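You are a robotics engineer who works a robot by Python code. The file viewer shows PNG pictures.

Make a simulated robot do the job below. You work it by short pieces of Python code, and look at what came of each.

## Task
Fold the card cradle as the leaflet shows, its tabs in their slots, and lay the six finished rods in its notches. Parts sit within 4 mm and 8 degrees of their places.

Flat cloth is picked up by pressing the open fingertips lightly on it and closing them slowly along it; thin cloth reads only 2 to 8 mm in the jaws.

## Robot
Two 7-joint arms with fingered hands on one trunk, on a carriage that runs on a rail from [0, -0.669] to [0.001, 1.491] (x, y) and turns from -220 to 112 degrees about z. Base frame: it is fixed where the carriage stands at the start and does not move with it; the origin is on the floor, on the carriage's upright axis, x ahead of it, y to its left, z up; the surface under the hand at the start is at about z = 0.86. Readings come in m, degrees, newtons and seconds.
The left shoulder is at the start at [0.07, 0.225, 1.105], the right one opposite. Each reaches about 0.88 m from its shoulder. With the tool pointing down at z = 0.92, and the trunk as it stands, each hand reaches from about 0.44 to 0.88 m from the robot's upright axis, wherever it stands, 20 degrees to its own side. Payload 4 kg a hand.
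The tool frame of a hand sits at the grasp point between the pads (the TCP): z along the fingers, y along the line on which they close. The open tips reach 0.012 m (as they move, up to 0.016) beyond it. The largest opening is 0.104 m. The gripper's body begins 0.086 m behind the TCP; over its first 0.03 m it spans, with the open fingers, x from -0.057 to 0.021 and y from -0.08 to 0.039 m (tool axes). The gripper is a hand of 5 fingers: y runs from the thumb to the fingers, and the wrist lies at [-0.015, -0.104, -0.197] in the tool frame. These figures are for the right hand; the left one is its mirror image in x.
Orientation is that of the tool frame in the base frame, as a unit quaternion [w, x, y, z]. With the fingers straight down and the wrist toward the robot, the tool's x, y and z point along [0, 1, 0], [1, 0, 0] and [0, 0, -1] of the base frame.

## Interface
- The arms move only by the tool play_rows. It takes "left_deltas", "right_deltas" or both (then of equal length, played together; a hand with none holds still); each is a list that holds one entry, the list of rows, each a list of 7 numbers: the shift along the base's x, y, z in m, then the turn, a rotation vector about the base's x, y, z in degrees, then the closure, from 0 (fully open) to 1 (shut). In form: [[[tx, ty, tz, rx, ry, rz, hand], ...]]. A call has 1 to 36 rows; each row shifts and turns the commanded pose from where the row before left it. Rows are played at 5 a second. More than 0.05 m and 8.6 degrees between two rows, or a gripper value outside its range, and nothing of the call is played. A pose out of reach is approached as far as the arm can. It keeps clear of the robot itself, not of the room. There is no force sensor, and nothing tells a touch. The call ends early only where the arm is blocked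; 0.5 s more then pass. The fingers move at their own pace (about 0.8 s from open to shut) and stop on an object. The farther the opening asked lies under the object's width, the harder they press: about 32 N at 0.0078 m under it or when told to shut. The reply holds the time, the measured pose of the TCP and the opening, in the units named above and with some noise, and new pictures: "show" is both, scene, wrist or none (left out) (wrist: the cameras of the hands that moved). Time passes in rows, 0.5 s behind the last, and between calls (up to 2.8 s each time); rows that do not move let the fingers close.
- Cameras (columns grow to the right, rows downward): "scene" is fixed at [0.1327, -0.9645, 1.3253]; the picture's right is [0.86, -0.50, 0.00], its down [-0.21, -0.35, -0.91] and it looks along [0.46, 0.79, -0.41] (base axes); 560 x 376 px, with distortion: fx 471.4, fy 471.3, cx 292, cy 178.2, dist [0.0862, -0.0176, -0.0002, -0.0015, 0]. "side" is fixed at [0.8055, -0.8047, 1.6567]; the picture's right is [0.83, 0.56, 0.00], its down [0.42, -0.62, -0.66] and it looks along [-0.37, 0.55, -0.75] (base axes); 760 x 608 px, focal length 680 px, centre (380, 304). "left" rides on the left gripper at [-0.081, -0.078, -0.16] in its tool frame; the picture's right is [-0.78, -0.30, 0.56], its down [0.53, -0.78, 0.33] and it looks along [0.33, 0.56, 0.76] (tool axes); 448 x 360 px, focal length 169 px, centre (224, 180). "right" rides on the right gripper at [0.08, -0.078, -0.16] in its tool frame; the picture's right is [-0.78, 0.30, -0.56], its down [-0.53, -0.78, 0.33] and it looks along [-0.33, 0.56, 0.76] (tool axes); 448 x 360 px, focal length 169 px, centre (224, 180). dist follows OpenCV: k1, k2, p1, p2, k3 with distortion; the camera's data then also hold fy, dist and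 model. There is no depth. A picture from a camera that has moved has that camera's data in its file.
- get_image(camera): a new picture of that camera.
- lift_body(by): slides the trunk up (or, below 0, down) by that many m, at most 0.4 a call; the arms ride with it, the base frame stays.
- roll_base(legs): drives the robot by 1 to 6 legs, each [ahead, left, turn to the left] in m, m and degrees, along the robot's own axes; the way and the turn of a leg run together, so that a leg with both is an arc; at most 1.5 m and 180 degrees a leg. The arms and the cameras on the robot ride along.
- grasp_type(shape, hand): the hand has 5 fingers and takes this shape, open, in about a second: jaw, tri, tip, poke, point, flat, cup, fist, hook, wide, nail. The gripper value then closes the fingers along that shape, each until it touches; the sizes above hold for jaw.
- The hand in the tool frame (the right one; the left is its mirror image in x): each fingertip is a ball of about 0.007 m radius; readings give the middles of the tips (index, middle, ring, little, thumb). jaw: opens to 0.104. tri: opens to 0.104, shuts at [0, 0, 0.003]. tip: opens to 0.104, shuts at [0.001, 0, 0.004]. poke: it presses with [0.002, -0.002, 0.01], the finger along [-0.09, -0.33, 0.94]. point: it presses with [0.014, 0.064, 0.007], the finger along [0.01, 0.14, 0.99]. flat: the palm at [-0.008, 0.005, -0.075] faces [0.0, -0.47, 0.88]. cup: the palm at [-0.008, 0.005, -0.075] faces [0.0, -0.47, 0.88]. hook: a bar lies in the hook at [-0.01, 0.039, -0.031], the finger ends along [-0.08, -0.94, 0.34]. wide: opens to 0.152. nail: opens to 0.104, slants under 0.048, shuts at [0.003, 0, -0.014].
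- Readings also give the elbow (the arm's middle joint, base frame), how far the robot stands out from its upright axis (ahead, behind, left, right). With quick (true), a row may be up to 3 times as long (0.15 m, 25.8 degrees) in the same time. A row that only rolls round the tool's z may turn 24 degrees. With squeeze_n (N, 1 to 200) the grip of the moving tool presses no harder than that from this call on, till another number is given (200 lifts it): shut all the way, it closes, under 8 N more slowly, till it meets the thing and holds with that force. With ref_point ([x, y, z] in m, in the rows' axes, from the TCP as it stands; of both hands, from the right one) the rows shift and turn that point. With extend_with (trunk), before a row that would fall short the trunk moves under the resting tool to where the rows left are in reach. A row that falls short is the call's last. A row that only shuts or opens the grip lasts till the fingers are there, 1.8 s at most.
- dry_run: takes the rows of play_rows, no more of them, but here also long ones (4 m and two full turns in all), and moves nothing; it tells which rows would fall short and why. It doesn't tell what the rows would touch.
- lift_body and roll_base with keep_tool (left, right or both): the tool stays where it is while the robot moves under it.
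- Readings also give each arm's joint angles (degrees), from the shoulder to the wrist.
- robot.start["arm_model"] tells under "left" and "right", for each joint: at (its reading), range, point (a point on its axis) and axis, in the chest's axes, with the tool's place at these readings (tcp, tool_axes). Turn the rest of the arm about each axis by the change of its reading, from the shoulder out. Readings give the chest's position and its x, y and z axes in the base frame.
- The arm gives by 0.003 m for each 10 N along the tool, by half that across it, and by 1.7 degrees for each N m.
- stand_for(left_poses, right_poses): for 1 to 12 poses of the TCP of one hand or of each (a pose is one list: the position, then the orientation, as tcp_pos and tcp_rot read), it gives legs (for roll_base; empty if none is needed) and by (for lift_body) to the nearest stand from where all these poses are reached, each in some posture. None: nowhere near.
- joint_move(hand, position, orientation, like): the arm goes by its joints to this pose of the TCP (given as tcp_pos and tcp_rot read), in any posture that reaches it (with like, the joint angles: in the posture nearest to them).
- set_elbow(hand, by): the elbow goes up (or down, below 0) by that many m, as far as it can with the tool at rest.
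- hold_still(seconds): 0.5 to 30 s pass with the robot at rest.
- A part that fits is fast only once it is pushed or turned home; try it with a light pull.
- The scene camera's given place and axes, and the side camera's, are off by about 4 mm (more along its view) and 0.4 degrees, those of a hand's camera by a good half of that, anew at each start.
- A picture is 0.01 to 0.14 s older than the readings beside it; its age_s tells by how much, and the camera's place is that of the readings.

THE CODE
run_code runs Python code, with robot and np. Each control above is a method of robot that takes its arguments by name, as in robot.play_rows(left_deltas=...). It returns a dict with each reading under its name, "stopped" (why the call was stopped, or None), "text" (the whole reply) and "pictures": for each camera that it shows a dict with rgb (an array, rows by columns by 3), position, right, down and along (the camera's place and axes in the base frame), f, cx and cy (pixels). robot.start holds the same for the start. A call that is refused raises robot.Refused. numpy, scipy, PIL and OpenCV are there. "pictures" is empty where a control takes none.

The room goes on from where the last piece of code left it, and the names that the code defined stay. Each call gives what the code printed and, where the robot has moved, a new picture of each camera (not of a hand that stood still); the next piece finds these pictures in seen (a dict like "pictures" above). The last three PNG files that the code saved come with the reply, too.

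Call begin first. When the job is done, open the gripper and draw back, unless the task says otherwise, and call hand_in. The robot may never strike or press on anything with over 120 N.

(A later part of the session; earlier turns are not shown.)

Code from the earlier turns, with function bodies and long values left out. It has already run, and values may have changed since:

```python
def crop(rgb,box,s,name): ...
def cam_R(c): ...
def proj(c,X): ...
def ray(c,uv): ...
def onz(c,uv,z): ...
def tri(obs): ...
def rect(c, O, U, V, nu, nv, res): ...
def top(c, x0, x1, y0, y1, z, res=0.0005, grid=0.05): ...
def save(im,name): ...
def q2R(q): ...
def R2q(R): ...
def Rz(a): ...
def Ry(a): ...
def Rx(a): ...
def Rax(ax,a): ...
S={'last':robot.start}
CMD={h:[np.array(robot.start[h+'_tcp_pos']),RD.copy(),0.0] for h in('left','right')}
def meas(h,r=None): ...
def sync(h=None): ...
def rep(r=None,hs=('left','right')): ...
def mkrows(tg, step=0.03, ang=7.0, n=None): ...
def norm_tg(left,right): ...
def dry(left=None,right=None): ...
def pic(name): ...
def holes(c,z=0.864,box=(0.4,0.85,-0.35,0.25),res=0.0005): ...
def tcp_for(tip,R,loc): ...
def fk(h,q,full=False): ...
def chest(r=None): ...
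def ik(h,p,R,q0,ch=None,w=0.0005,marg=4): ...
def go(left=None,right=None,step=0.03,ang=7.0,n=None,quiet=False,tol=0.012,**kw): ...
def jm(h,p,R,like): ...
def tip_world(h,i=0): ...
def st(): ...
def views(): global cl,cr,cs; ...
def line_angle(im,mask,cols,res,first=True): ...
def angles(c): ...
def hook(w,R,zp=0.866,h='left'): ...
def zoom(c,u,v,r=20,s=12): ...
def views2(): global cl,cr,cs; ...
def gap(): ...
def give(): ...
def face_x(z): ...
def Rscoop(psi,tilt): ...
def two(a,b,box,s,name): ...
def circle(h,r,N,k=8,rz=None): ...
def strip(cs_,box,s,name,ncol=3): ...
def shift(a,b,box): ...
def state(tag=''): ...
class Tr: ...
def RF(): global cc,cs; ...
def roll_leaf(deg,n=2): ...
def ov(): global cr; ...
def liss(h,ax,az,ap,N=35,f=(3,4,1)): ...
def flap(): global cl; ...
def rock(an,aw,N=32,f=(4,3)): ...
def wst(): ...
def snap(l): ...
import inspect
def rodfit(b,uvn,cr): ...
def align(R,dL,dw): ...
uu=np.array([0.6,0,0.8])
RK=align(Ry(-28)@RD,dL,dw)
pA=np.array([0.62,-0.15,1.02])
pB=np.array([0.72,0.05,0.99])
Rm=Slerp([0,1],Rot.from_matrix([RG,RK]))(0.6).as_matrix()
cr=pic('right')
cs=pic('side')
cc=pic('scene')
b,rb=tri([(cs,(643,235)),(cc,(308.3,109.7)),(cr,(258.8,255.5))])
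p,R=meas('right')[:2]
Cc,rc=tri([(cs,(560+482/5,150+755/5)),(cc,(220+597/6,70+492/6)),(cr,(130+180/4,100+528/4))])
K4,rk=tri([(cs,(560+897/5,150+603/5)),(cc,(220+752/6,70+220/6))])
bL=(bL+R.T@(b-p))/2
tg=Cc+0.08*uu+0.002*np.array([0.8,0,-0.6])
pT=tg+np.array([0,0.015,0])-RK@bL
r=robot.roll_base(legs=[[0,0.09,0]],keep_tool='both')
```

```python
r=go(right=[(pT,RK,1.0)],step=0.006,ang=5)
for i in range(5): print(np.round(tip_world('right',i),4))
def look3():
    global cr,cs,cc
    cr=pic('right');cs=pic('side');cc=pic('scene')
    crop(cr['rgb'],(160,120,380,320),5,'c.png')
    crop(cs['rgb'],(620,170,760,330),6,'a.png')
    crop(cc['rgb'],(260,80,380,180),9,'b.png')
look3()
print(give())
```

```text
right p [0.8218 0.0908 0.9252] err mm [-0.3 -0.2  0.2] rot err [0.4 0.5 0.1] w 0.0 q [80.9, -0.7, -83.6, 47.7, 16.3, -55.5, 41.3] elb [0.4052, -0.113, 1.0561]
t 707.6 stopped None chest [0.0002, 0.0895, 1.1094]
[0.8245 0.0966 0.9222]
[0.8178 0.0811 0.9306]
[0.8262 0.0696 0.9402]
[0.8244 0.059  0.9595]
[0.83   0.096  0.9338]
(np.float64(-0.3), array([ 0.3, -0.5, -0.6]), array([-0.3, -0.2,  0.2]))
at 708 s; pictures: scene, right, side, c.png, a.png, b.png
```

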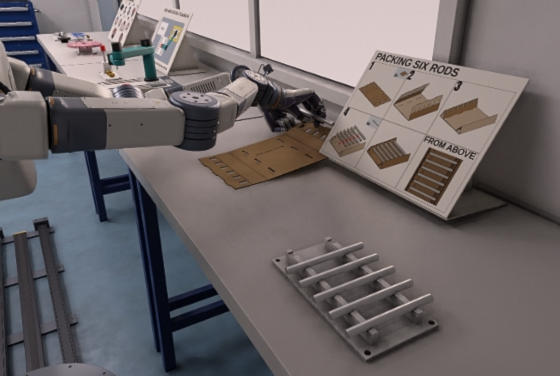

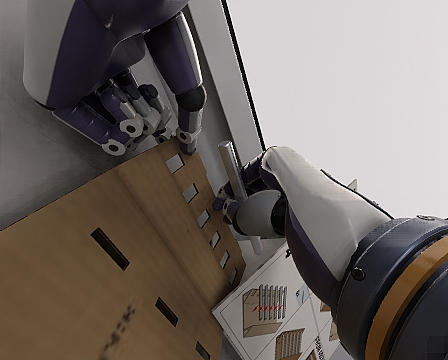

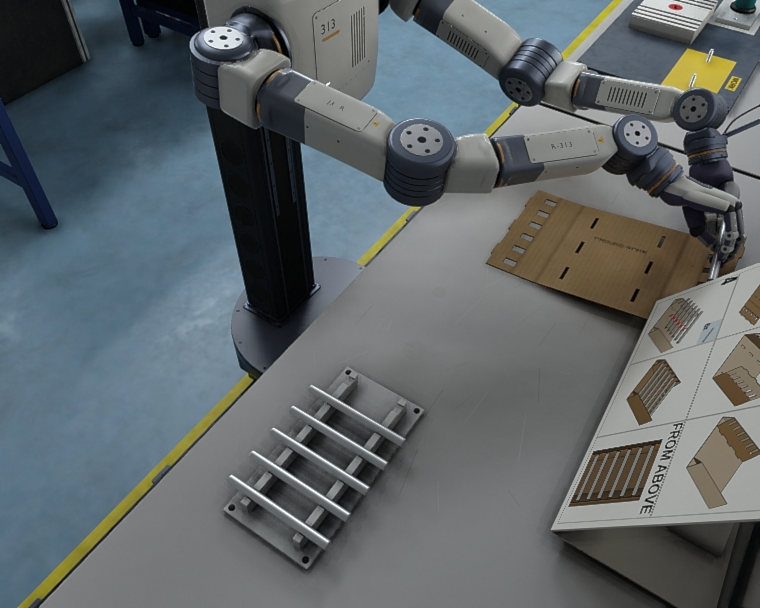

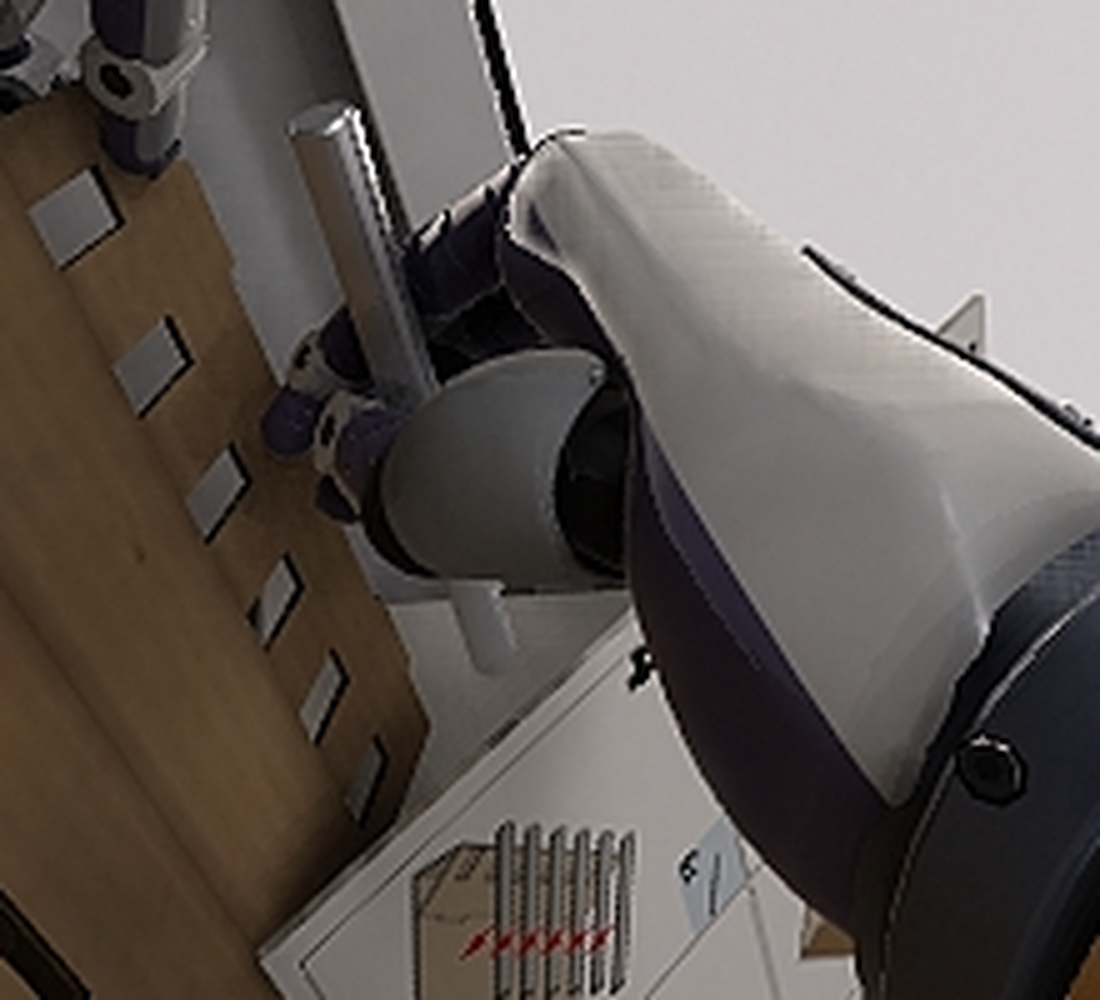

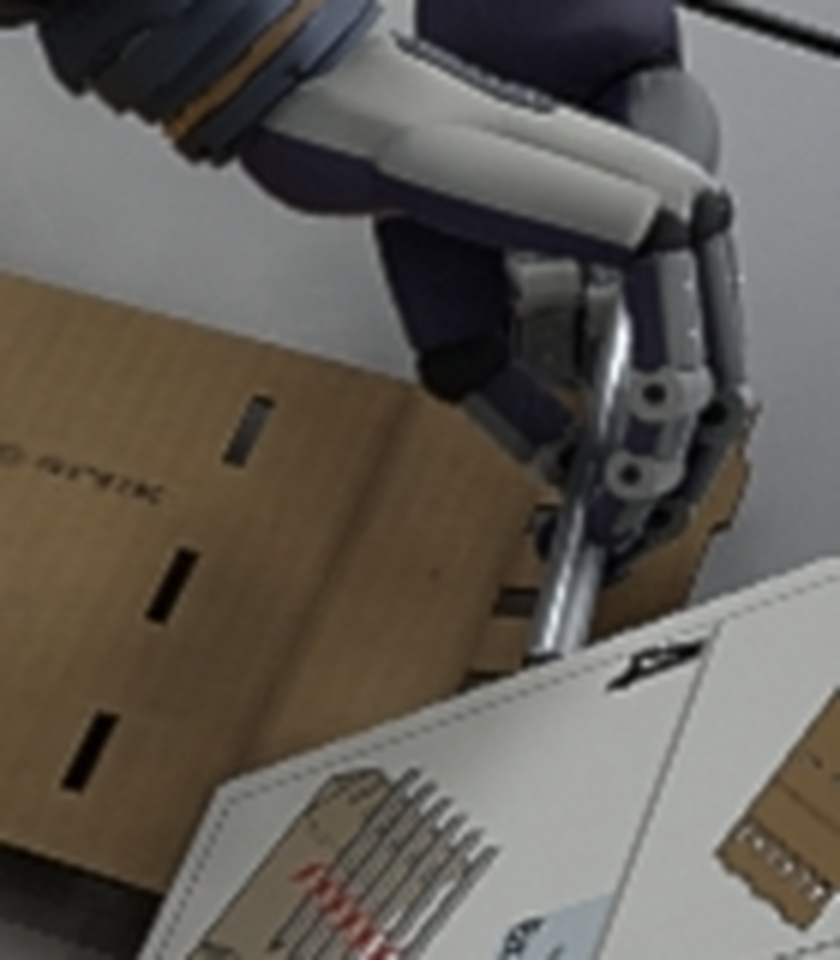

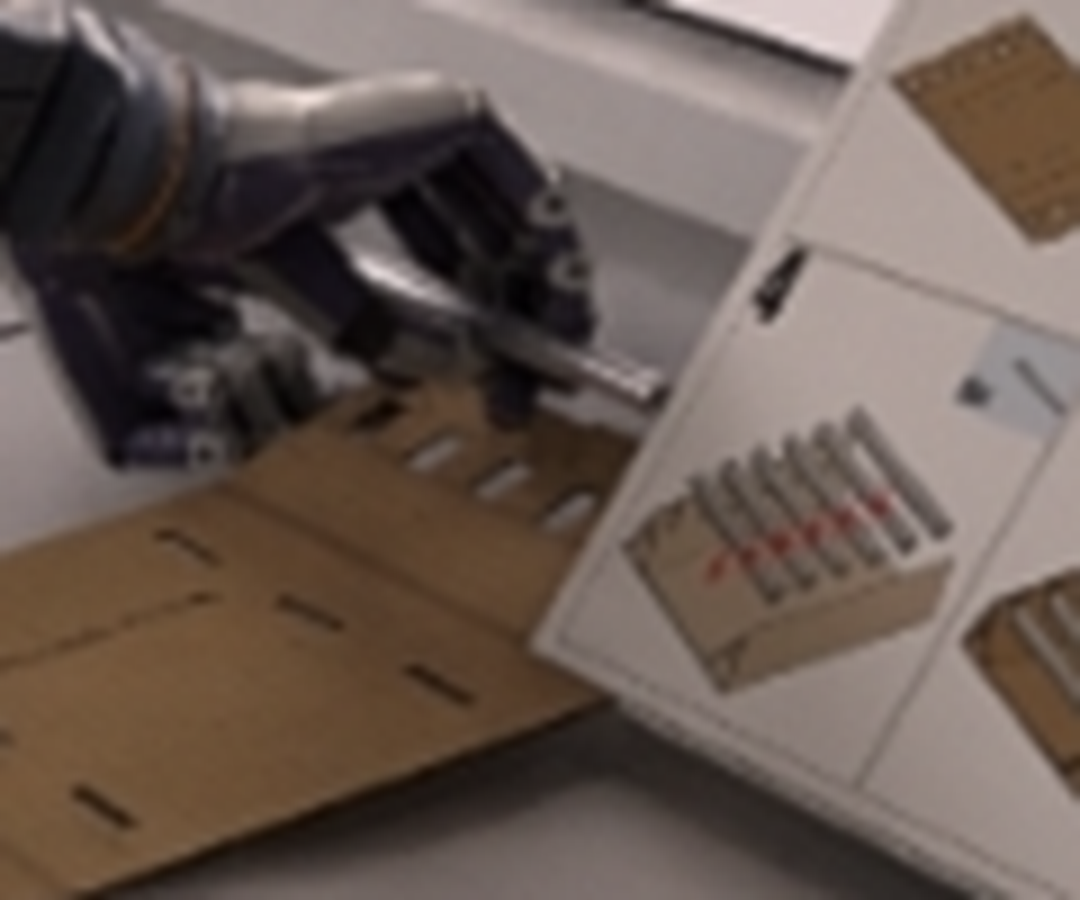

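```python
def plane(c,uv1,uv2):
    n=np.cross(ray(c,uv1),ray(c,uv2)); n/=np.linalg.norm(n); return n,n@np.array(c['position'])
def line3(pls):
    N=np.array([p[0] for p in pls]); d=np.array([p[1] for p in pls])
    U,Sg,Vt=np.linalg.svd(N); dr=Vt[-1]
    x=np.linalg.lstsq(np.vstack([N,dr]),np.r_[d,dr@np.array([0.82,0.0,0.945])],rcond=None)[0]
    return x,dr,Sg
e=line3([plane(cr,(212,312),(286,243)),plane(cs,(656.2,301.3),(760,262.5))])
e3=line3([plane(cr,(212,312),(286,243)),plane(cs,(656.2,301.3),(760,262.5)),plane(cc,(319.2,151.7),(358.9,82.2))])
ro=line3([plane(cr,(225,144),(259.4,253)),plane(cs,(713.3,277.5),(722.5,223.3))])
ro3=line3([plane(cr,(225,144),(259.4,253)),plane(cs,(713.3,277.5),(722.5,223.3)),plane(cc,(300.6,109.4),(332.4,123.6))])
for a_,b_ in ((e,ro),(e3,ro3)):
    n=np.cross(a_[1],b_[1]); n/=np.linalg.norm(n); n*=np.sign(n[0])
    print(np.round(a_[0],4),np.round(a_[1],3),np.round(b_[0],4),np.round(b_[1],3),'rod behind face by',round(float(n@(b_[0]-a_[0])),4))
crop(cr['rgb'],(235,235,290,290),16,'c.png')
```

```text
[0.817  0.0023 0.9471] [0.587 0.027 0.809] [0.8312 0.002  0.9462] [-0.184  0.981  0.063] rod behind face by 0.0117
[8.179e-01 3.000e-04 9.465e-01] [-0.587 -0.027 -0.809] [0.8309 0.002  0.945 ] [-0.181  0.981  0.073] rod behind face by 0.0115
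at 708 s; pictures: c.png
```

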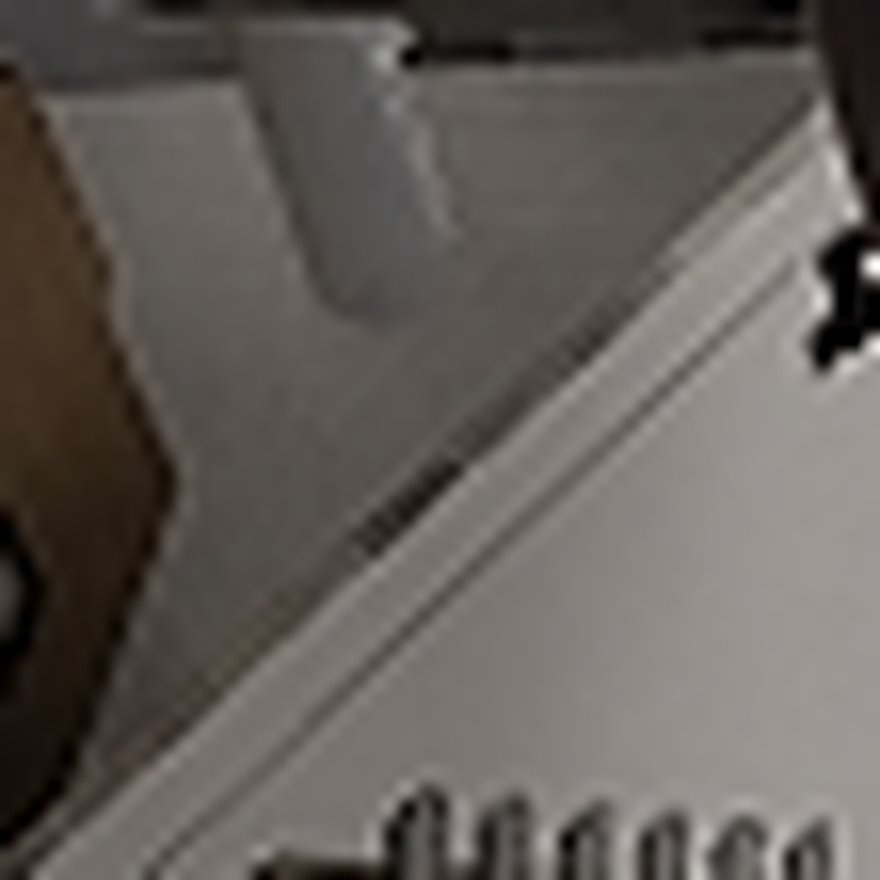

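```python
def lr(line,c,uv):
    o=np.array(c['position']); d=np.array(ray(c,uv)); d/=np.linalg.norm(d)
    t=np.linalg.lstsq(np.c_[line[1],-d],o-line[0],rcond=None)[0]
    return line[0]+t[0]*line[1]
tip=lr(ro3,cr,(259.2,253.5)); back=lr(ro3,cr,(225,144)); print(np.round(tip,4),np.round(back,4),np.linalg.norm(tip-back), np.round(lr(ro3,cc,(332.4,123.6)),4))
p,R=meas('right')[:2]
bL=R.T@(tip-p); dL=R.T@(tip-back); dL/=np.linalg.norm(dL); print(np.round(bL,4),np.round(dL,3))
ue=np.array([0.587,0.027,0.809]); nb=np.array([0.809,0,-0.587])
tg=np.array([0.8175,0.001,0.9468])+0.002*nb
RK=align(RK,dL,np.array([0.04,-1,0])/np.hypot(.04,1))
pT=tg+np.array([0,0.008,0])-RK@bL
print(pT)
r=go(right=[(pT,RK,1.0)],step=0.006,ang=3)
for i in range(5): print(np.round(tip_world('right',i),4))
look3()
```

```text
[0.8296 0.009  0.9456] [0.8006 0.166  0.9573] 0.16009625211697512 [0.8278 0.0185 0.9463]
[-0.0809 -0.0162  0.0189] [-0.822 -0.239  0.517]
[0.82317431 0.0893557  0.91935945]
right p [0.8223 0.0892 0.9198] err mm [-0.9 -0.2  0.4] rot err [ 0.1  0.2 -0. ] w 0.0 q [81.2, -8.8, -84.9, 35.8, 13.3, -60.1, 43.1] elb [0.3989, -0.0628, 1.06]
t 708.6 stopped None chest [0.0002, 0.0895, 1.1094]
[0.8262 0.0945 0.9159]
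[0.8169 0.0806 0.9258]
[0.822  0.0684 0.9367]
[0.8191 0.0611 0.9557]
[0.8313 0.094  0.9288]
at 709 s; pictures: scene, right, side, c.png, a.png, b.png
```

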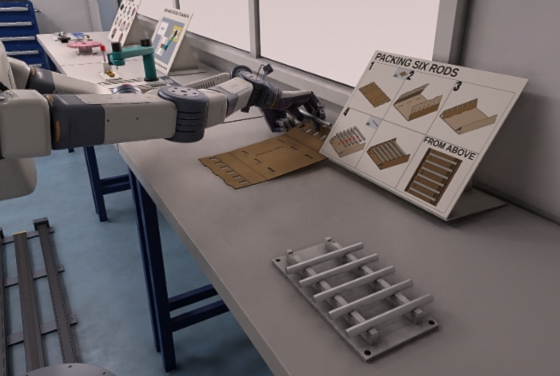

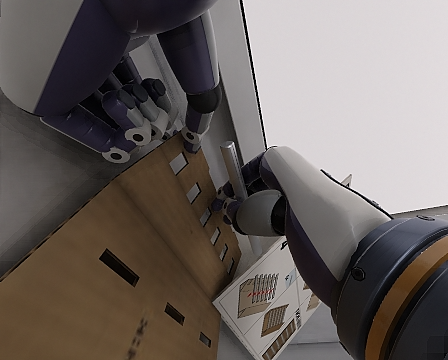

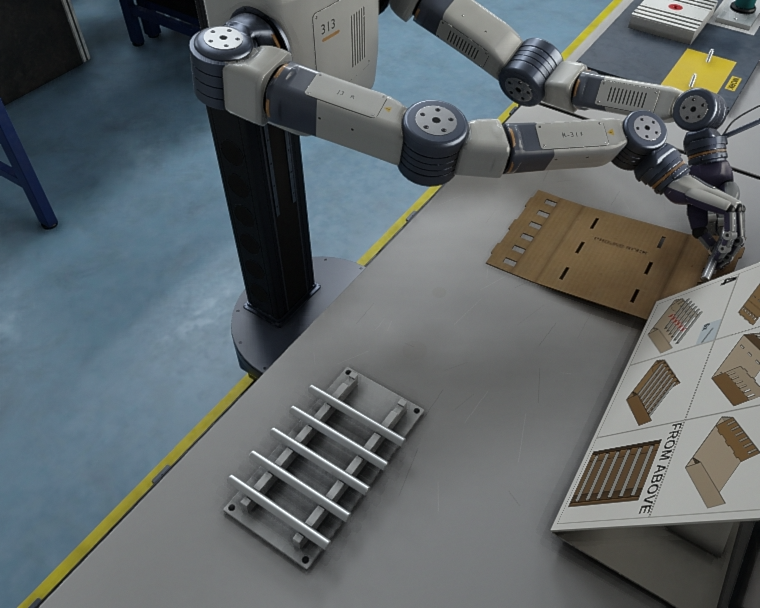

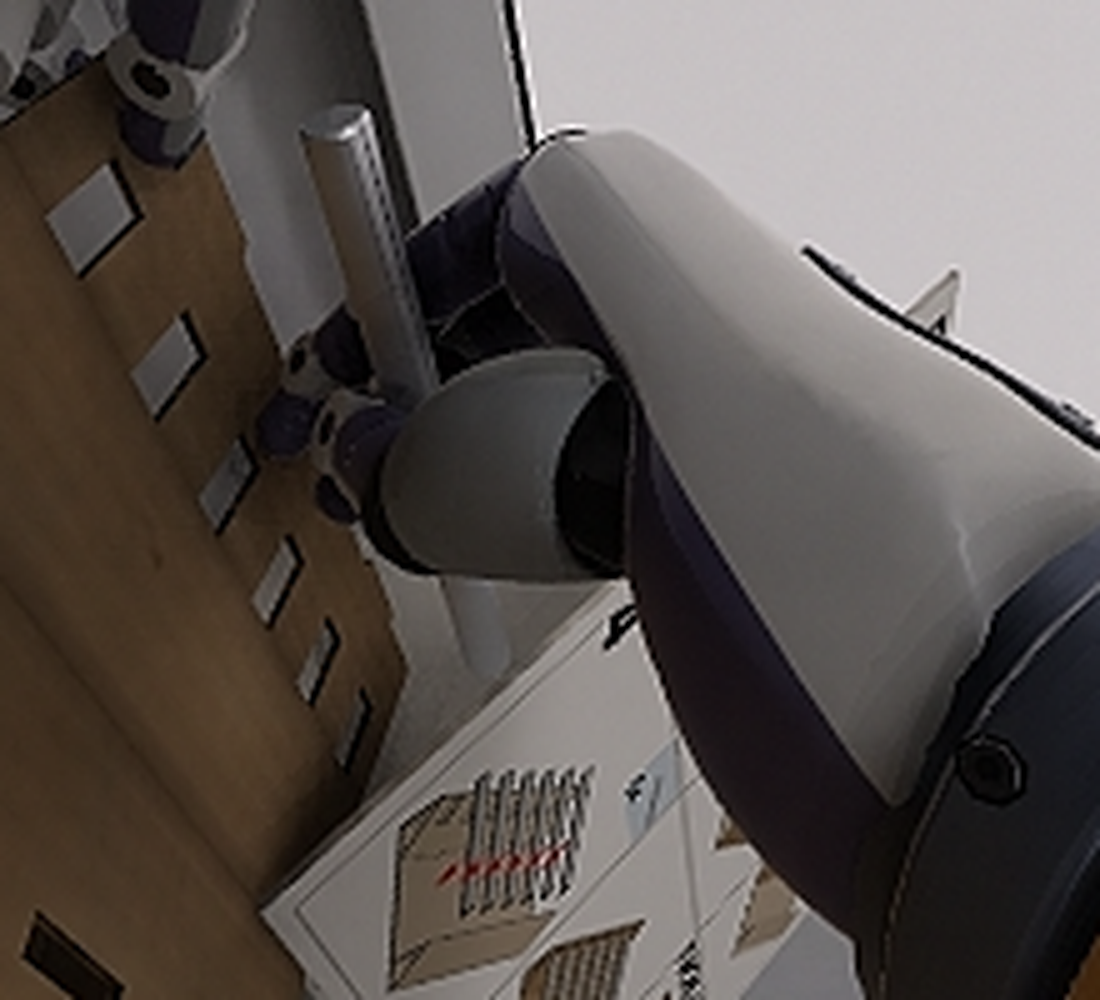

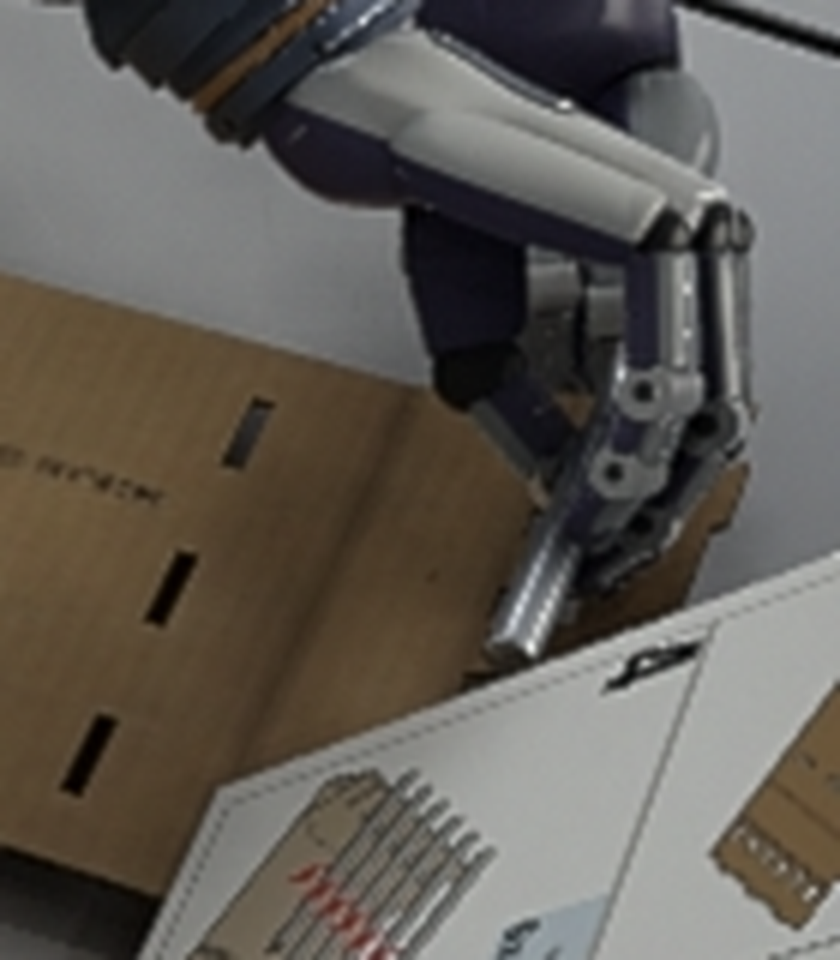

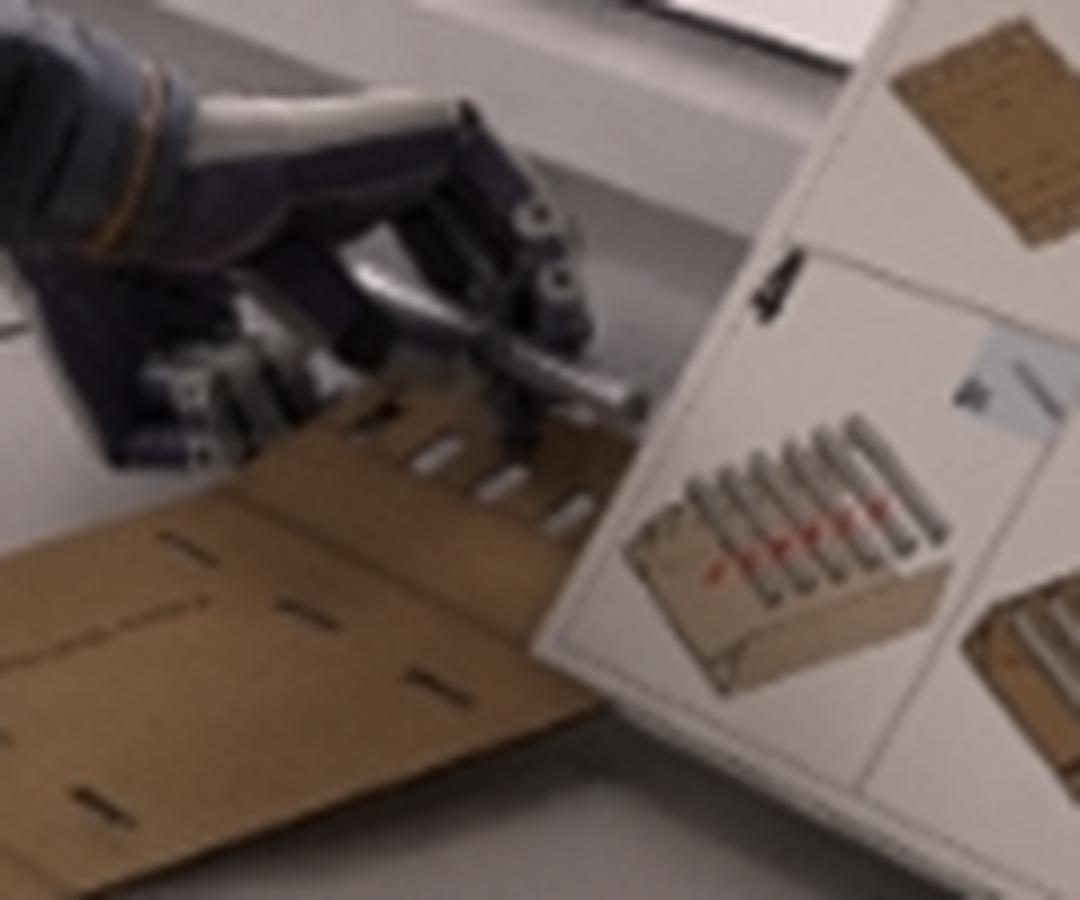

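```python
tip,rt=tri([(cs,(705,278.7)),(cr,(257.6,253.4)),(cc,(330.2,125))]);print(np.round(tip,4),np.round(rt,2))
e3=line3([plane(cr,(160+262/5,120+910/5),(160+625/5,120+585/5)),plane(cs,(656.2,301.3),(760,262.3)),plane(cc,(319.2,152),(358.9,82.2))])
print(np.round(e3[0],4),np.round(e3[1],3),'behind',round(float(nb@(tip-e3[0])),4),'gap',round(float(tip[1]-e3[0][1]),4))
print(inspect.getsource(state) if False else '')
try: state('pre')
except Exception as ex: print('state failed',ex)
```

```text
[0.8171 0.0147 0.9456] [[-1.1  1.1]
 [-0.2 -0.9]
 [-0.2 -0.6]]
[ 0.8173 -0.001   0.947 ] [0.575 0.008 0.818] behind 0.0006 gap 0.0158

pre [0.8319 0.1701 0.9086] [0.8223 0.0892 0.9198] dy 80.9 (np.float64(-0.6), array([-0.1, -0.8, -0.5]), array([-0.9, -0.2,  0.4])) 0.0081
at 709 s; pictures: none, as the robot has not moved
```

```python
print('RF',RF())
ax=np.array([0.04,-1,0])/np.hypot(.04,1)
pT=pT+0.004*ue+0.0014*nb
r=go(right=[(pT+0.010*ax,RK,1.0)],step=0.004,quiet=True); print('RF',RF(),give())
look3(); i0=[(cr['rgb'].copy(),cs['rgb'].copy(),cc['rgb'].copy())]
for d in (0.014,0.017):
    r=go(right=[(pT+d*ax,RK,1.0)],step=0.003,quiet=True); print(d,'RF',RF(),give())
    look3(); i0.append((cr['rgb'].copy(),cs['rgb'].copy(),cc['rgb'].copy()))
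strip([i[0] for i in i0],(200,130,300,320),4,'c.png',3)
strip([i[1] for i in i0],(650,220,750,320),5,'a.png',3)
strip([i[2] for i in i0],(290,95,360,165),7,'b.png',3)
```

```text
RF [ 0.787  -0.4201  0.8837]
RF [ 0.7871 -0.4201  0.8842] (np.float64(-2.0), array([ 0.1, -0.7, -0.1]), array([-0.1,  1.3, -1.3]))
0.014 RF [ 0.7872 -0.4201  0.884 ] (np.float64(-1.0), array([-0. , -0.7, -0.3]), array([ 0.7,  0.3, -0.5]))
0.017 RF [ 0.7872 -0.4201  0.8841] (np.float64(-0.1), array([-0. , -0.8, -0.3]), array([-0.7, -0.7, -0.4]))
Traceback (most recent call last):
  File "code118", line 10, in <module>
    strip([i[0] for i in i0],(200,130,300,320),4,'c.png',3)
    ~~~~~^^^^^^^^^^^^^^^^^^^^^^^^^^^^^^^^^^^^^^^^^^^^^^^^^^
  File "code66", line 9, in strip
    a=[np.array(Image.fromarray(c['rgb']).crop(box).resize((int((box[2]-box[0])*s),int((box[3]-box[1])*s)),Image.LANCZOS)) for c in cs_]
                                ~^^^^^^^
IndexError: only integers, slices (`:`), ellipsis (`...`), numpy.newaxis (`None`) and integer or boolean arrays are valid indices
at 711 s; pictures: scene, right, side, c.png, a.png, b.png
```

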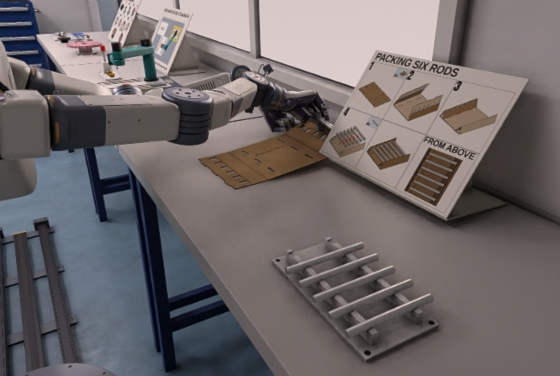

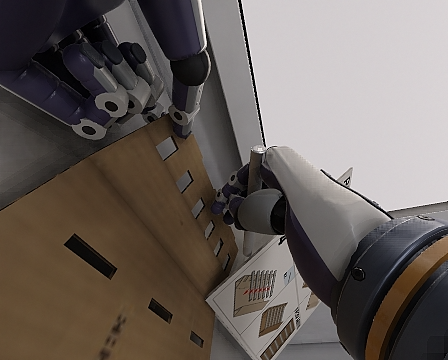

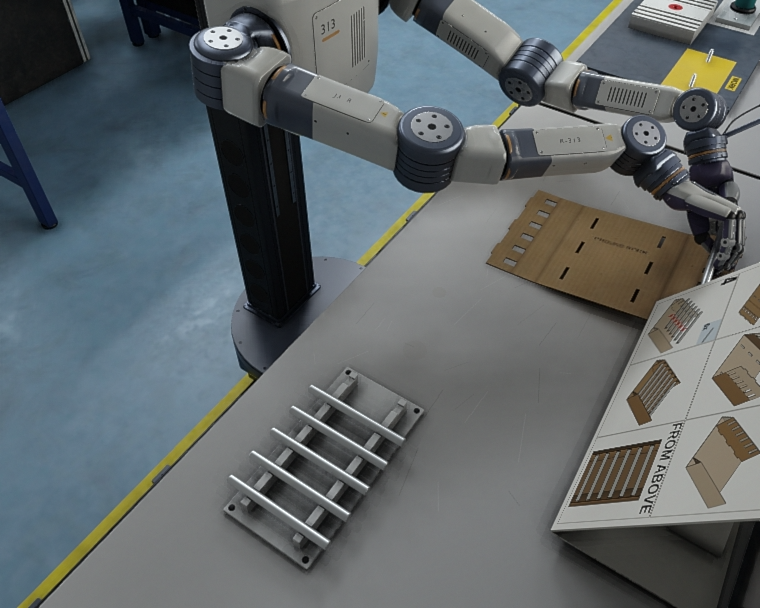

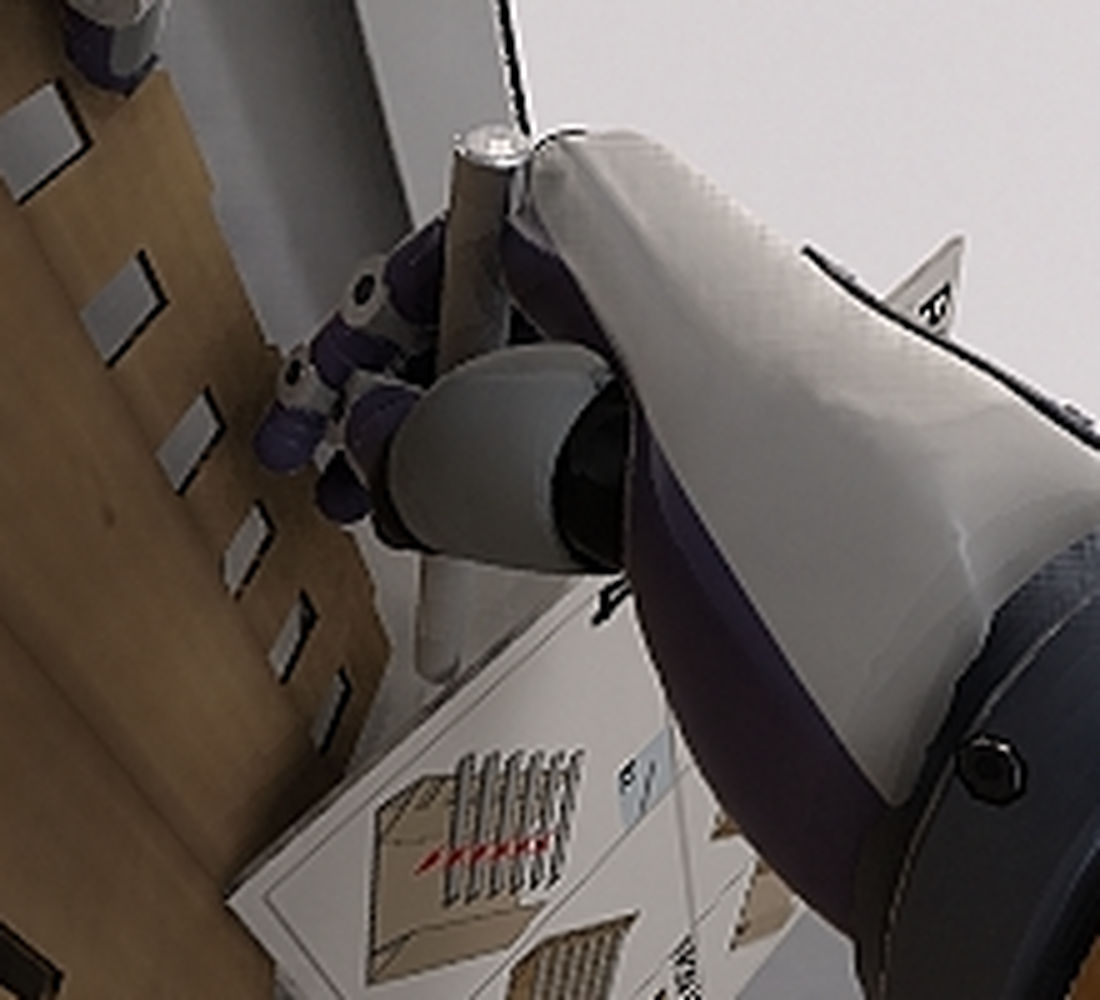

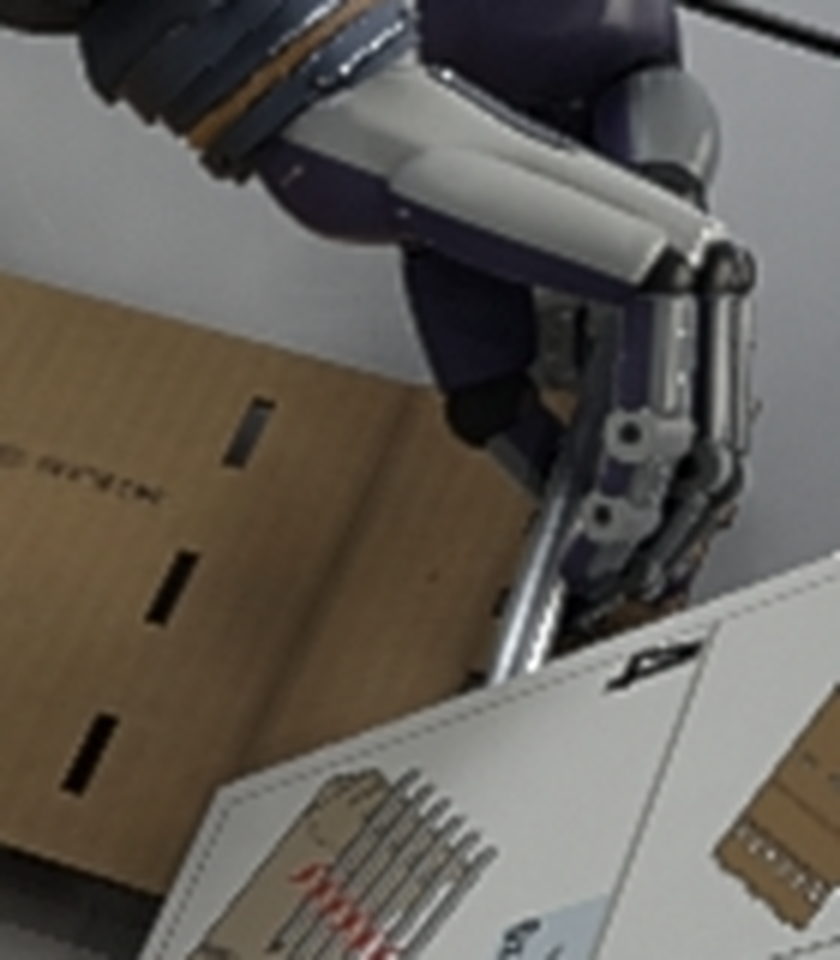

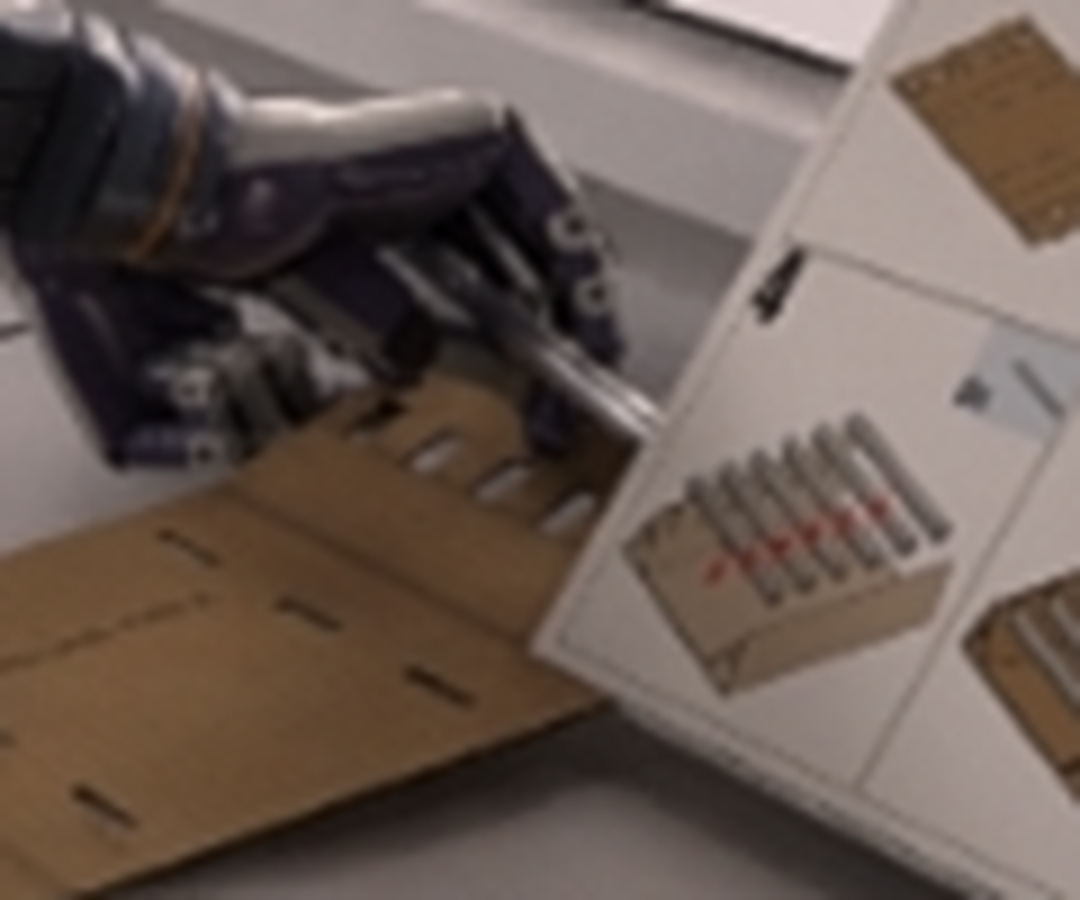

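```python
print(S['last']['right_fingertips'])
r=go(right=[(pT+np.array([0,0,0.006]),RK,1.0),(pT+np.array([-0.025,0,0.03]),RK,1.0)],step=0.008)
print(S['last']['right_fingertips'])
look3()
crop(cr['rgb'],(180,120,340,290),6,'c.png')
crop(cs['rgb'],(630,160,760,310),7,'a.png')
```

```text
[[0.0073, -0.001, 0.0012], [-0.0108, -0.0036, -0.0012], [-0.0258, -0.0041, -0.0017], [-0.0416, 0.0017, -0.0122], [-0.0015, 0.0182, -0.0063]]
right p [0.8009 0.0889 0.9517] err mm [-0.8 -0.6 -0.1] rot err [0.  0.2 0.1] w 0.0 q [82.7, -3.7, -82.9, 48.5, 13.6, -68.3, 42.1] elb [0.4057, -0.0905, 1.0666]
t 713.1 stopped None chest [0.0001, 0.0895, 1.1094]
[[0.0073, -0.001, 0.0012], [-0.0108, -0.0036, -0.0012], [-0.0258, -0.0041, -0.0017], [-0.0423, 0.0008, -0.0135], [-0.0015, 0.0182, -0.0063]]
at 713 s; pictures: scene, right, side, b.png, c.png, a.png
```

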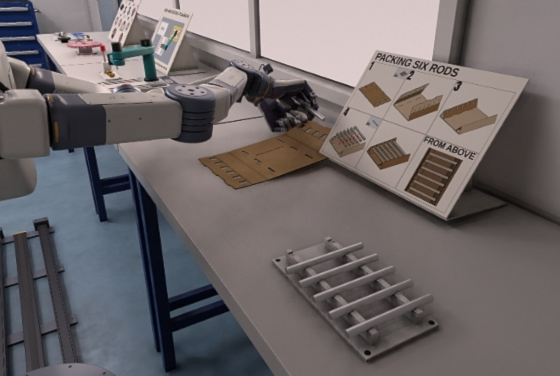

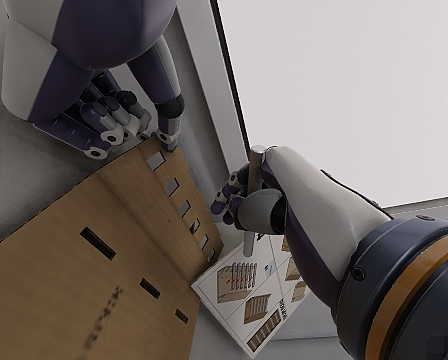

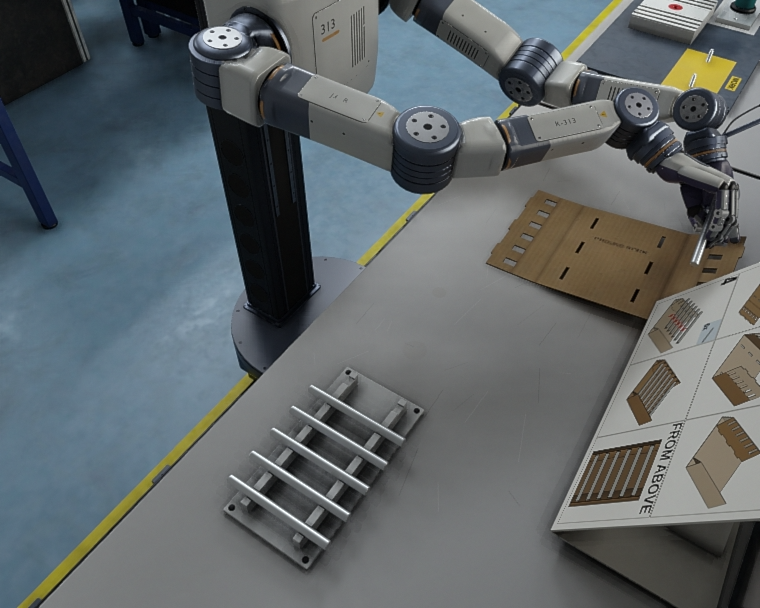

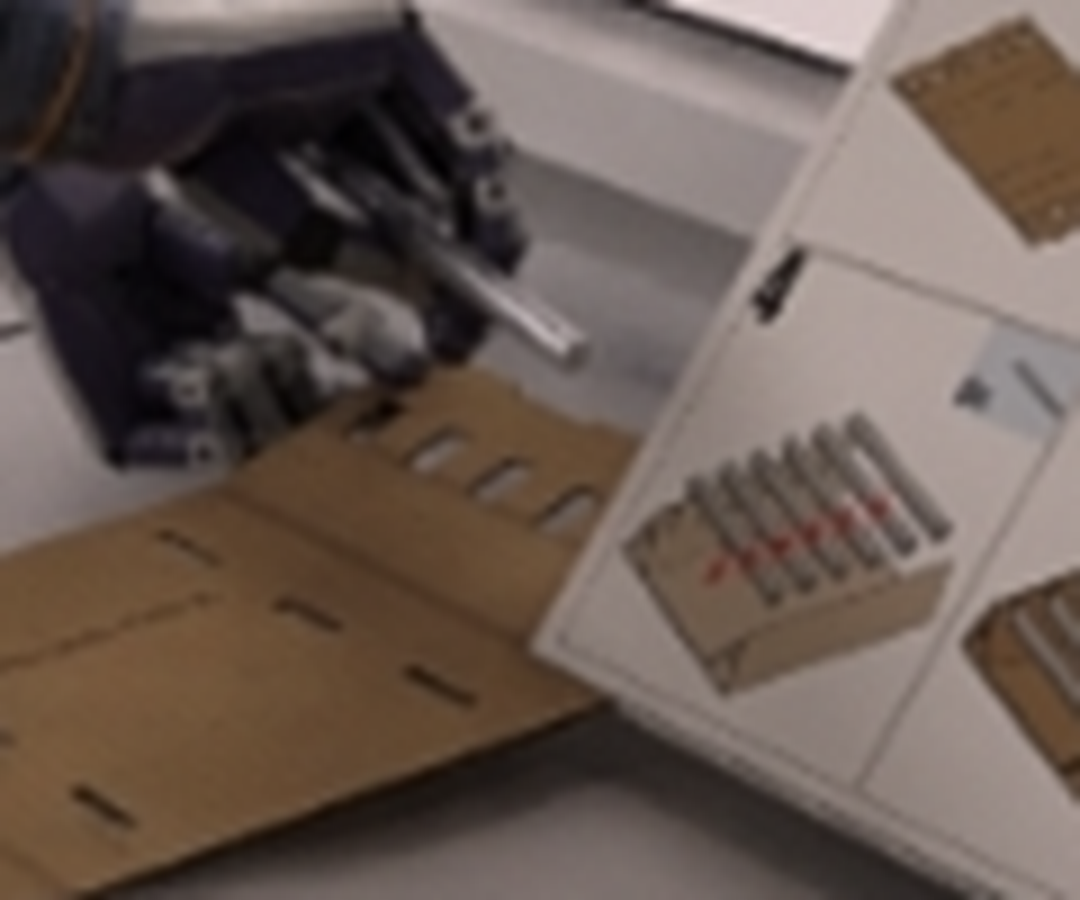

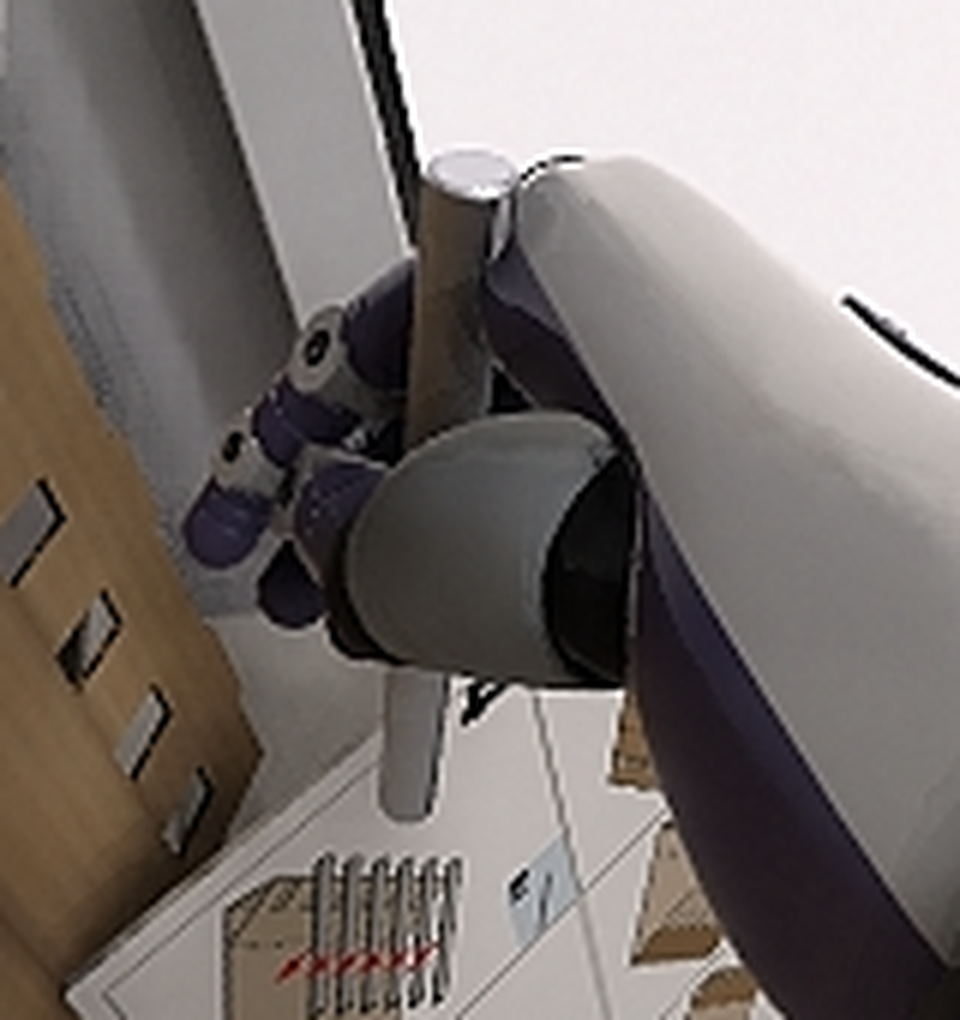

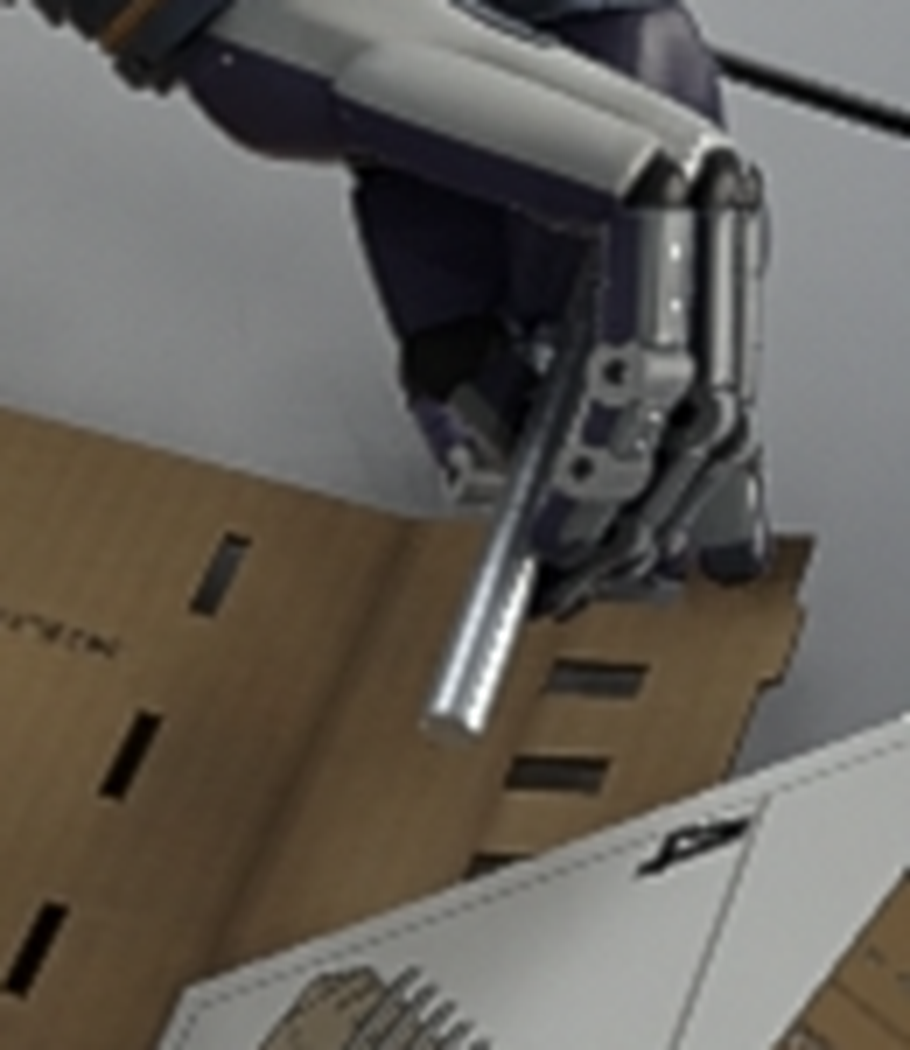

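```python
tip,rt=tri([(cs,(694.6,263.9)),(cr,(247.5,254.7)),(cc,(323.6,119.1))]);print(np.round(tip,4),np.round(rt,2))
back=rodfit(tip,(258.3,149.2),cr); print(np.round(back,4)); back=back[0]
print('side',np.round(proj(cs,(tip+back)/2),1),'obs', (630+545/7,160+440/7))
p,R=meas('right')[:2]
bL=R.T@(tip-p); dL=R.T@(tip-back); dL/=np.linalg.norm(dL); print(np.round(bL,4),np.round(dL,3), np.round(R@dL,3))
RK2=align(RK,dL,np.array([0.04,-1,-0.15])/np.linalg.norm([.04,1,0.15]))
tg=np.array([0.8173,0.0,0.947])+0.002*nb
pT2=tg+np.array([0,0.012,0])-RK2@bL
print(pT2,'wrist',np.round(pT2+RK2@np.array([-0.015,-0.104,-0.197]),3),'cam',np.round(pT2+RK2@np.array([0.08,-0.078,-0.16]),3))
for t in S['last']['right_fingertips']: print(np.round(pT2+RK2@np.array(t),4))
```

```text
[0.7958 0.0146 0.9646] [[-1.   0.8]
 [-0.1 -0.8]
 [-0.1 -0.5]]
[[0.7833 0.159  1.0033]
 [0.9041 0.1074 1.0111]]
side [708.9 224.8] obs (707.8571428571429, 222.85714285714286)
[-0.0683 -0.0204  0.0252] [-0.647 -0.283  0.708] [ 0.083 -0.963 -0.258]
[0.82731875 0.0840674  0.92470271] wrist [0.649 0.162 1.034] cam [0.689 0.219 0.955]
[0.827  0.0886 0.9188]
[0.8234 0.0757 0.9314]
[0.8226 0.0645 0.9415]
[0.8218 0.0605 0.9619]
[0.8411 0.0917 0.9359]
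at 713 s; pictures: none, as the robot has not moved
```

```python
r=go(right=[(pT2+np.array([-0.008,0,0.008]),RK2,1.0),(pT2,RK2,1.0)],step=0.008,ang=3)
print(S['last']['right_fingertips'])
look3()
crop(cr['rgb'],(200,200,310,320),8,'c.png')
crop(cs['rgb'],(660,220,760,320),9,'a.png')
print(RF())
```

```text
right p [0.827  0.0852 0.9234] err mm [-0.3  1.1 -1.3] rot err [0.6 0.1 0.1] w 0.0 q [81.6, -15.0, -85.2, 24.7, 11.3, -59.3, 38.9] elb [0.3928, -0.0265, 1.0626]
t 715.0 stopped None chest [0.0002, 0.0895, 1.1094]
[[0.0073, -0.001, 0.0012], [-0.0108, -0.0036, -0.0012], [-0.0267, -0.0044, -0.0032], [-0.0423, 0.0008, -0.0135], [-0.0015, 0.0182, -0.0063]]
[ 0.7872 -0.4202  0.8842]
at 715 s; pictures: scene, right, side, b.png, c.png, a.png
```

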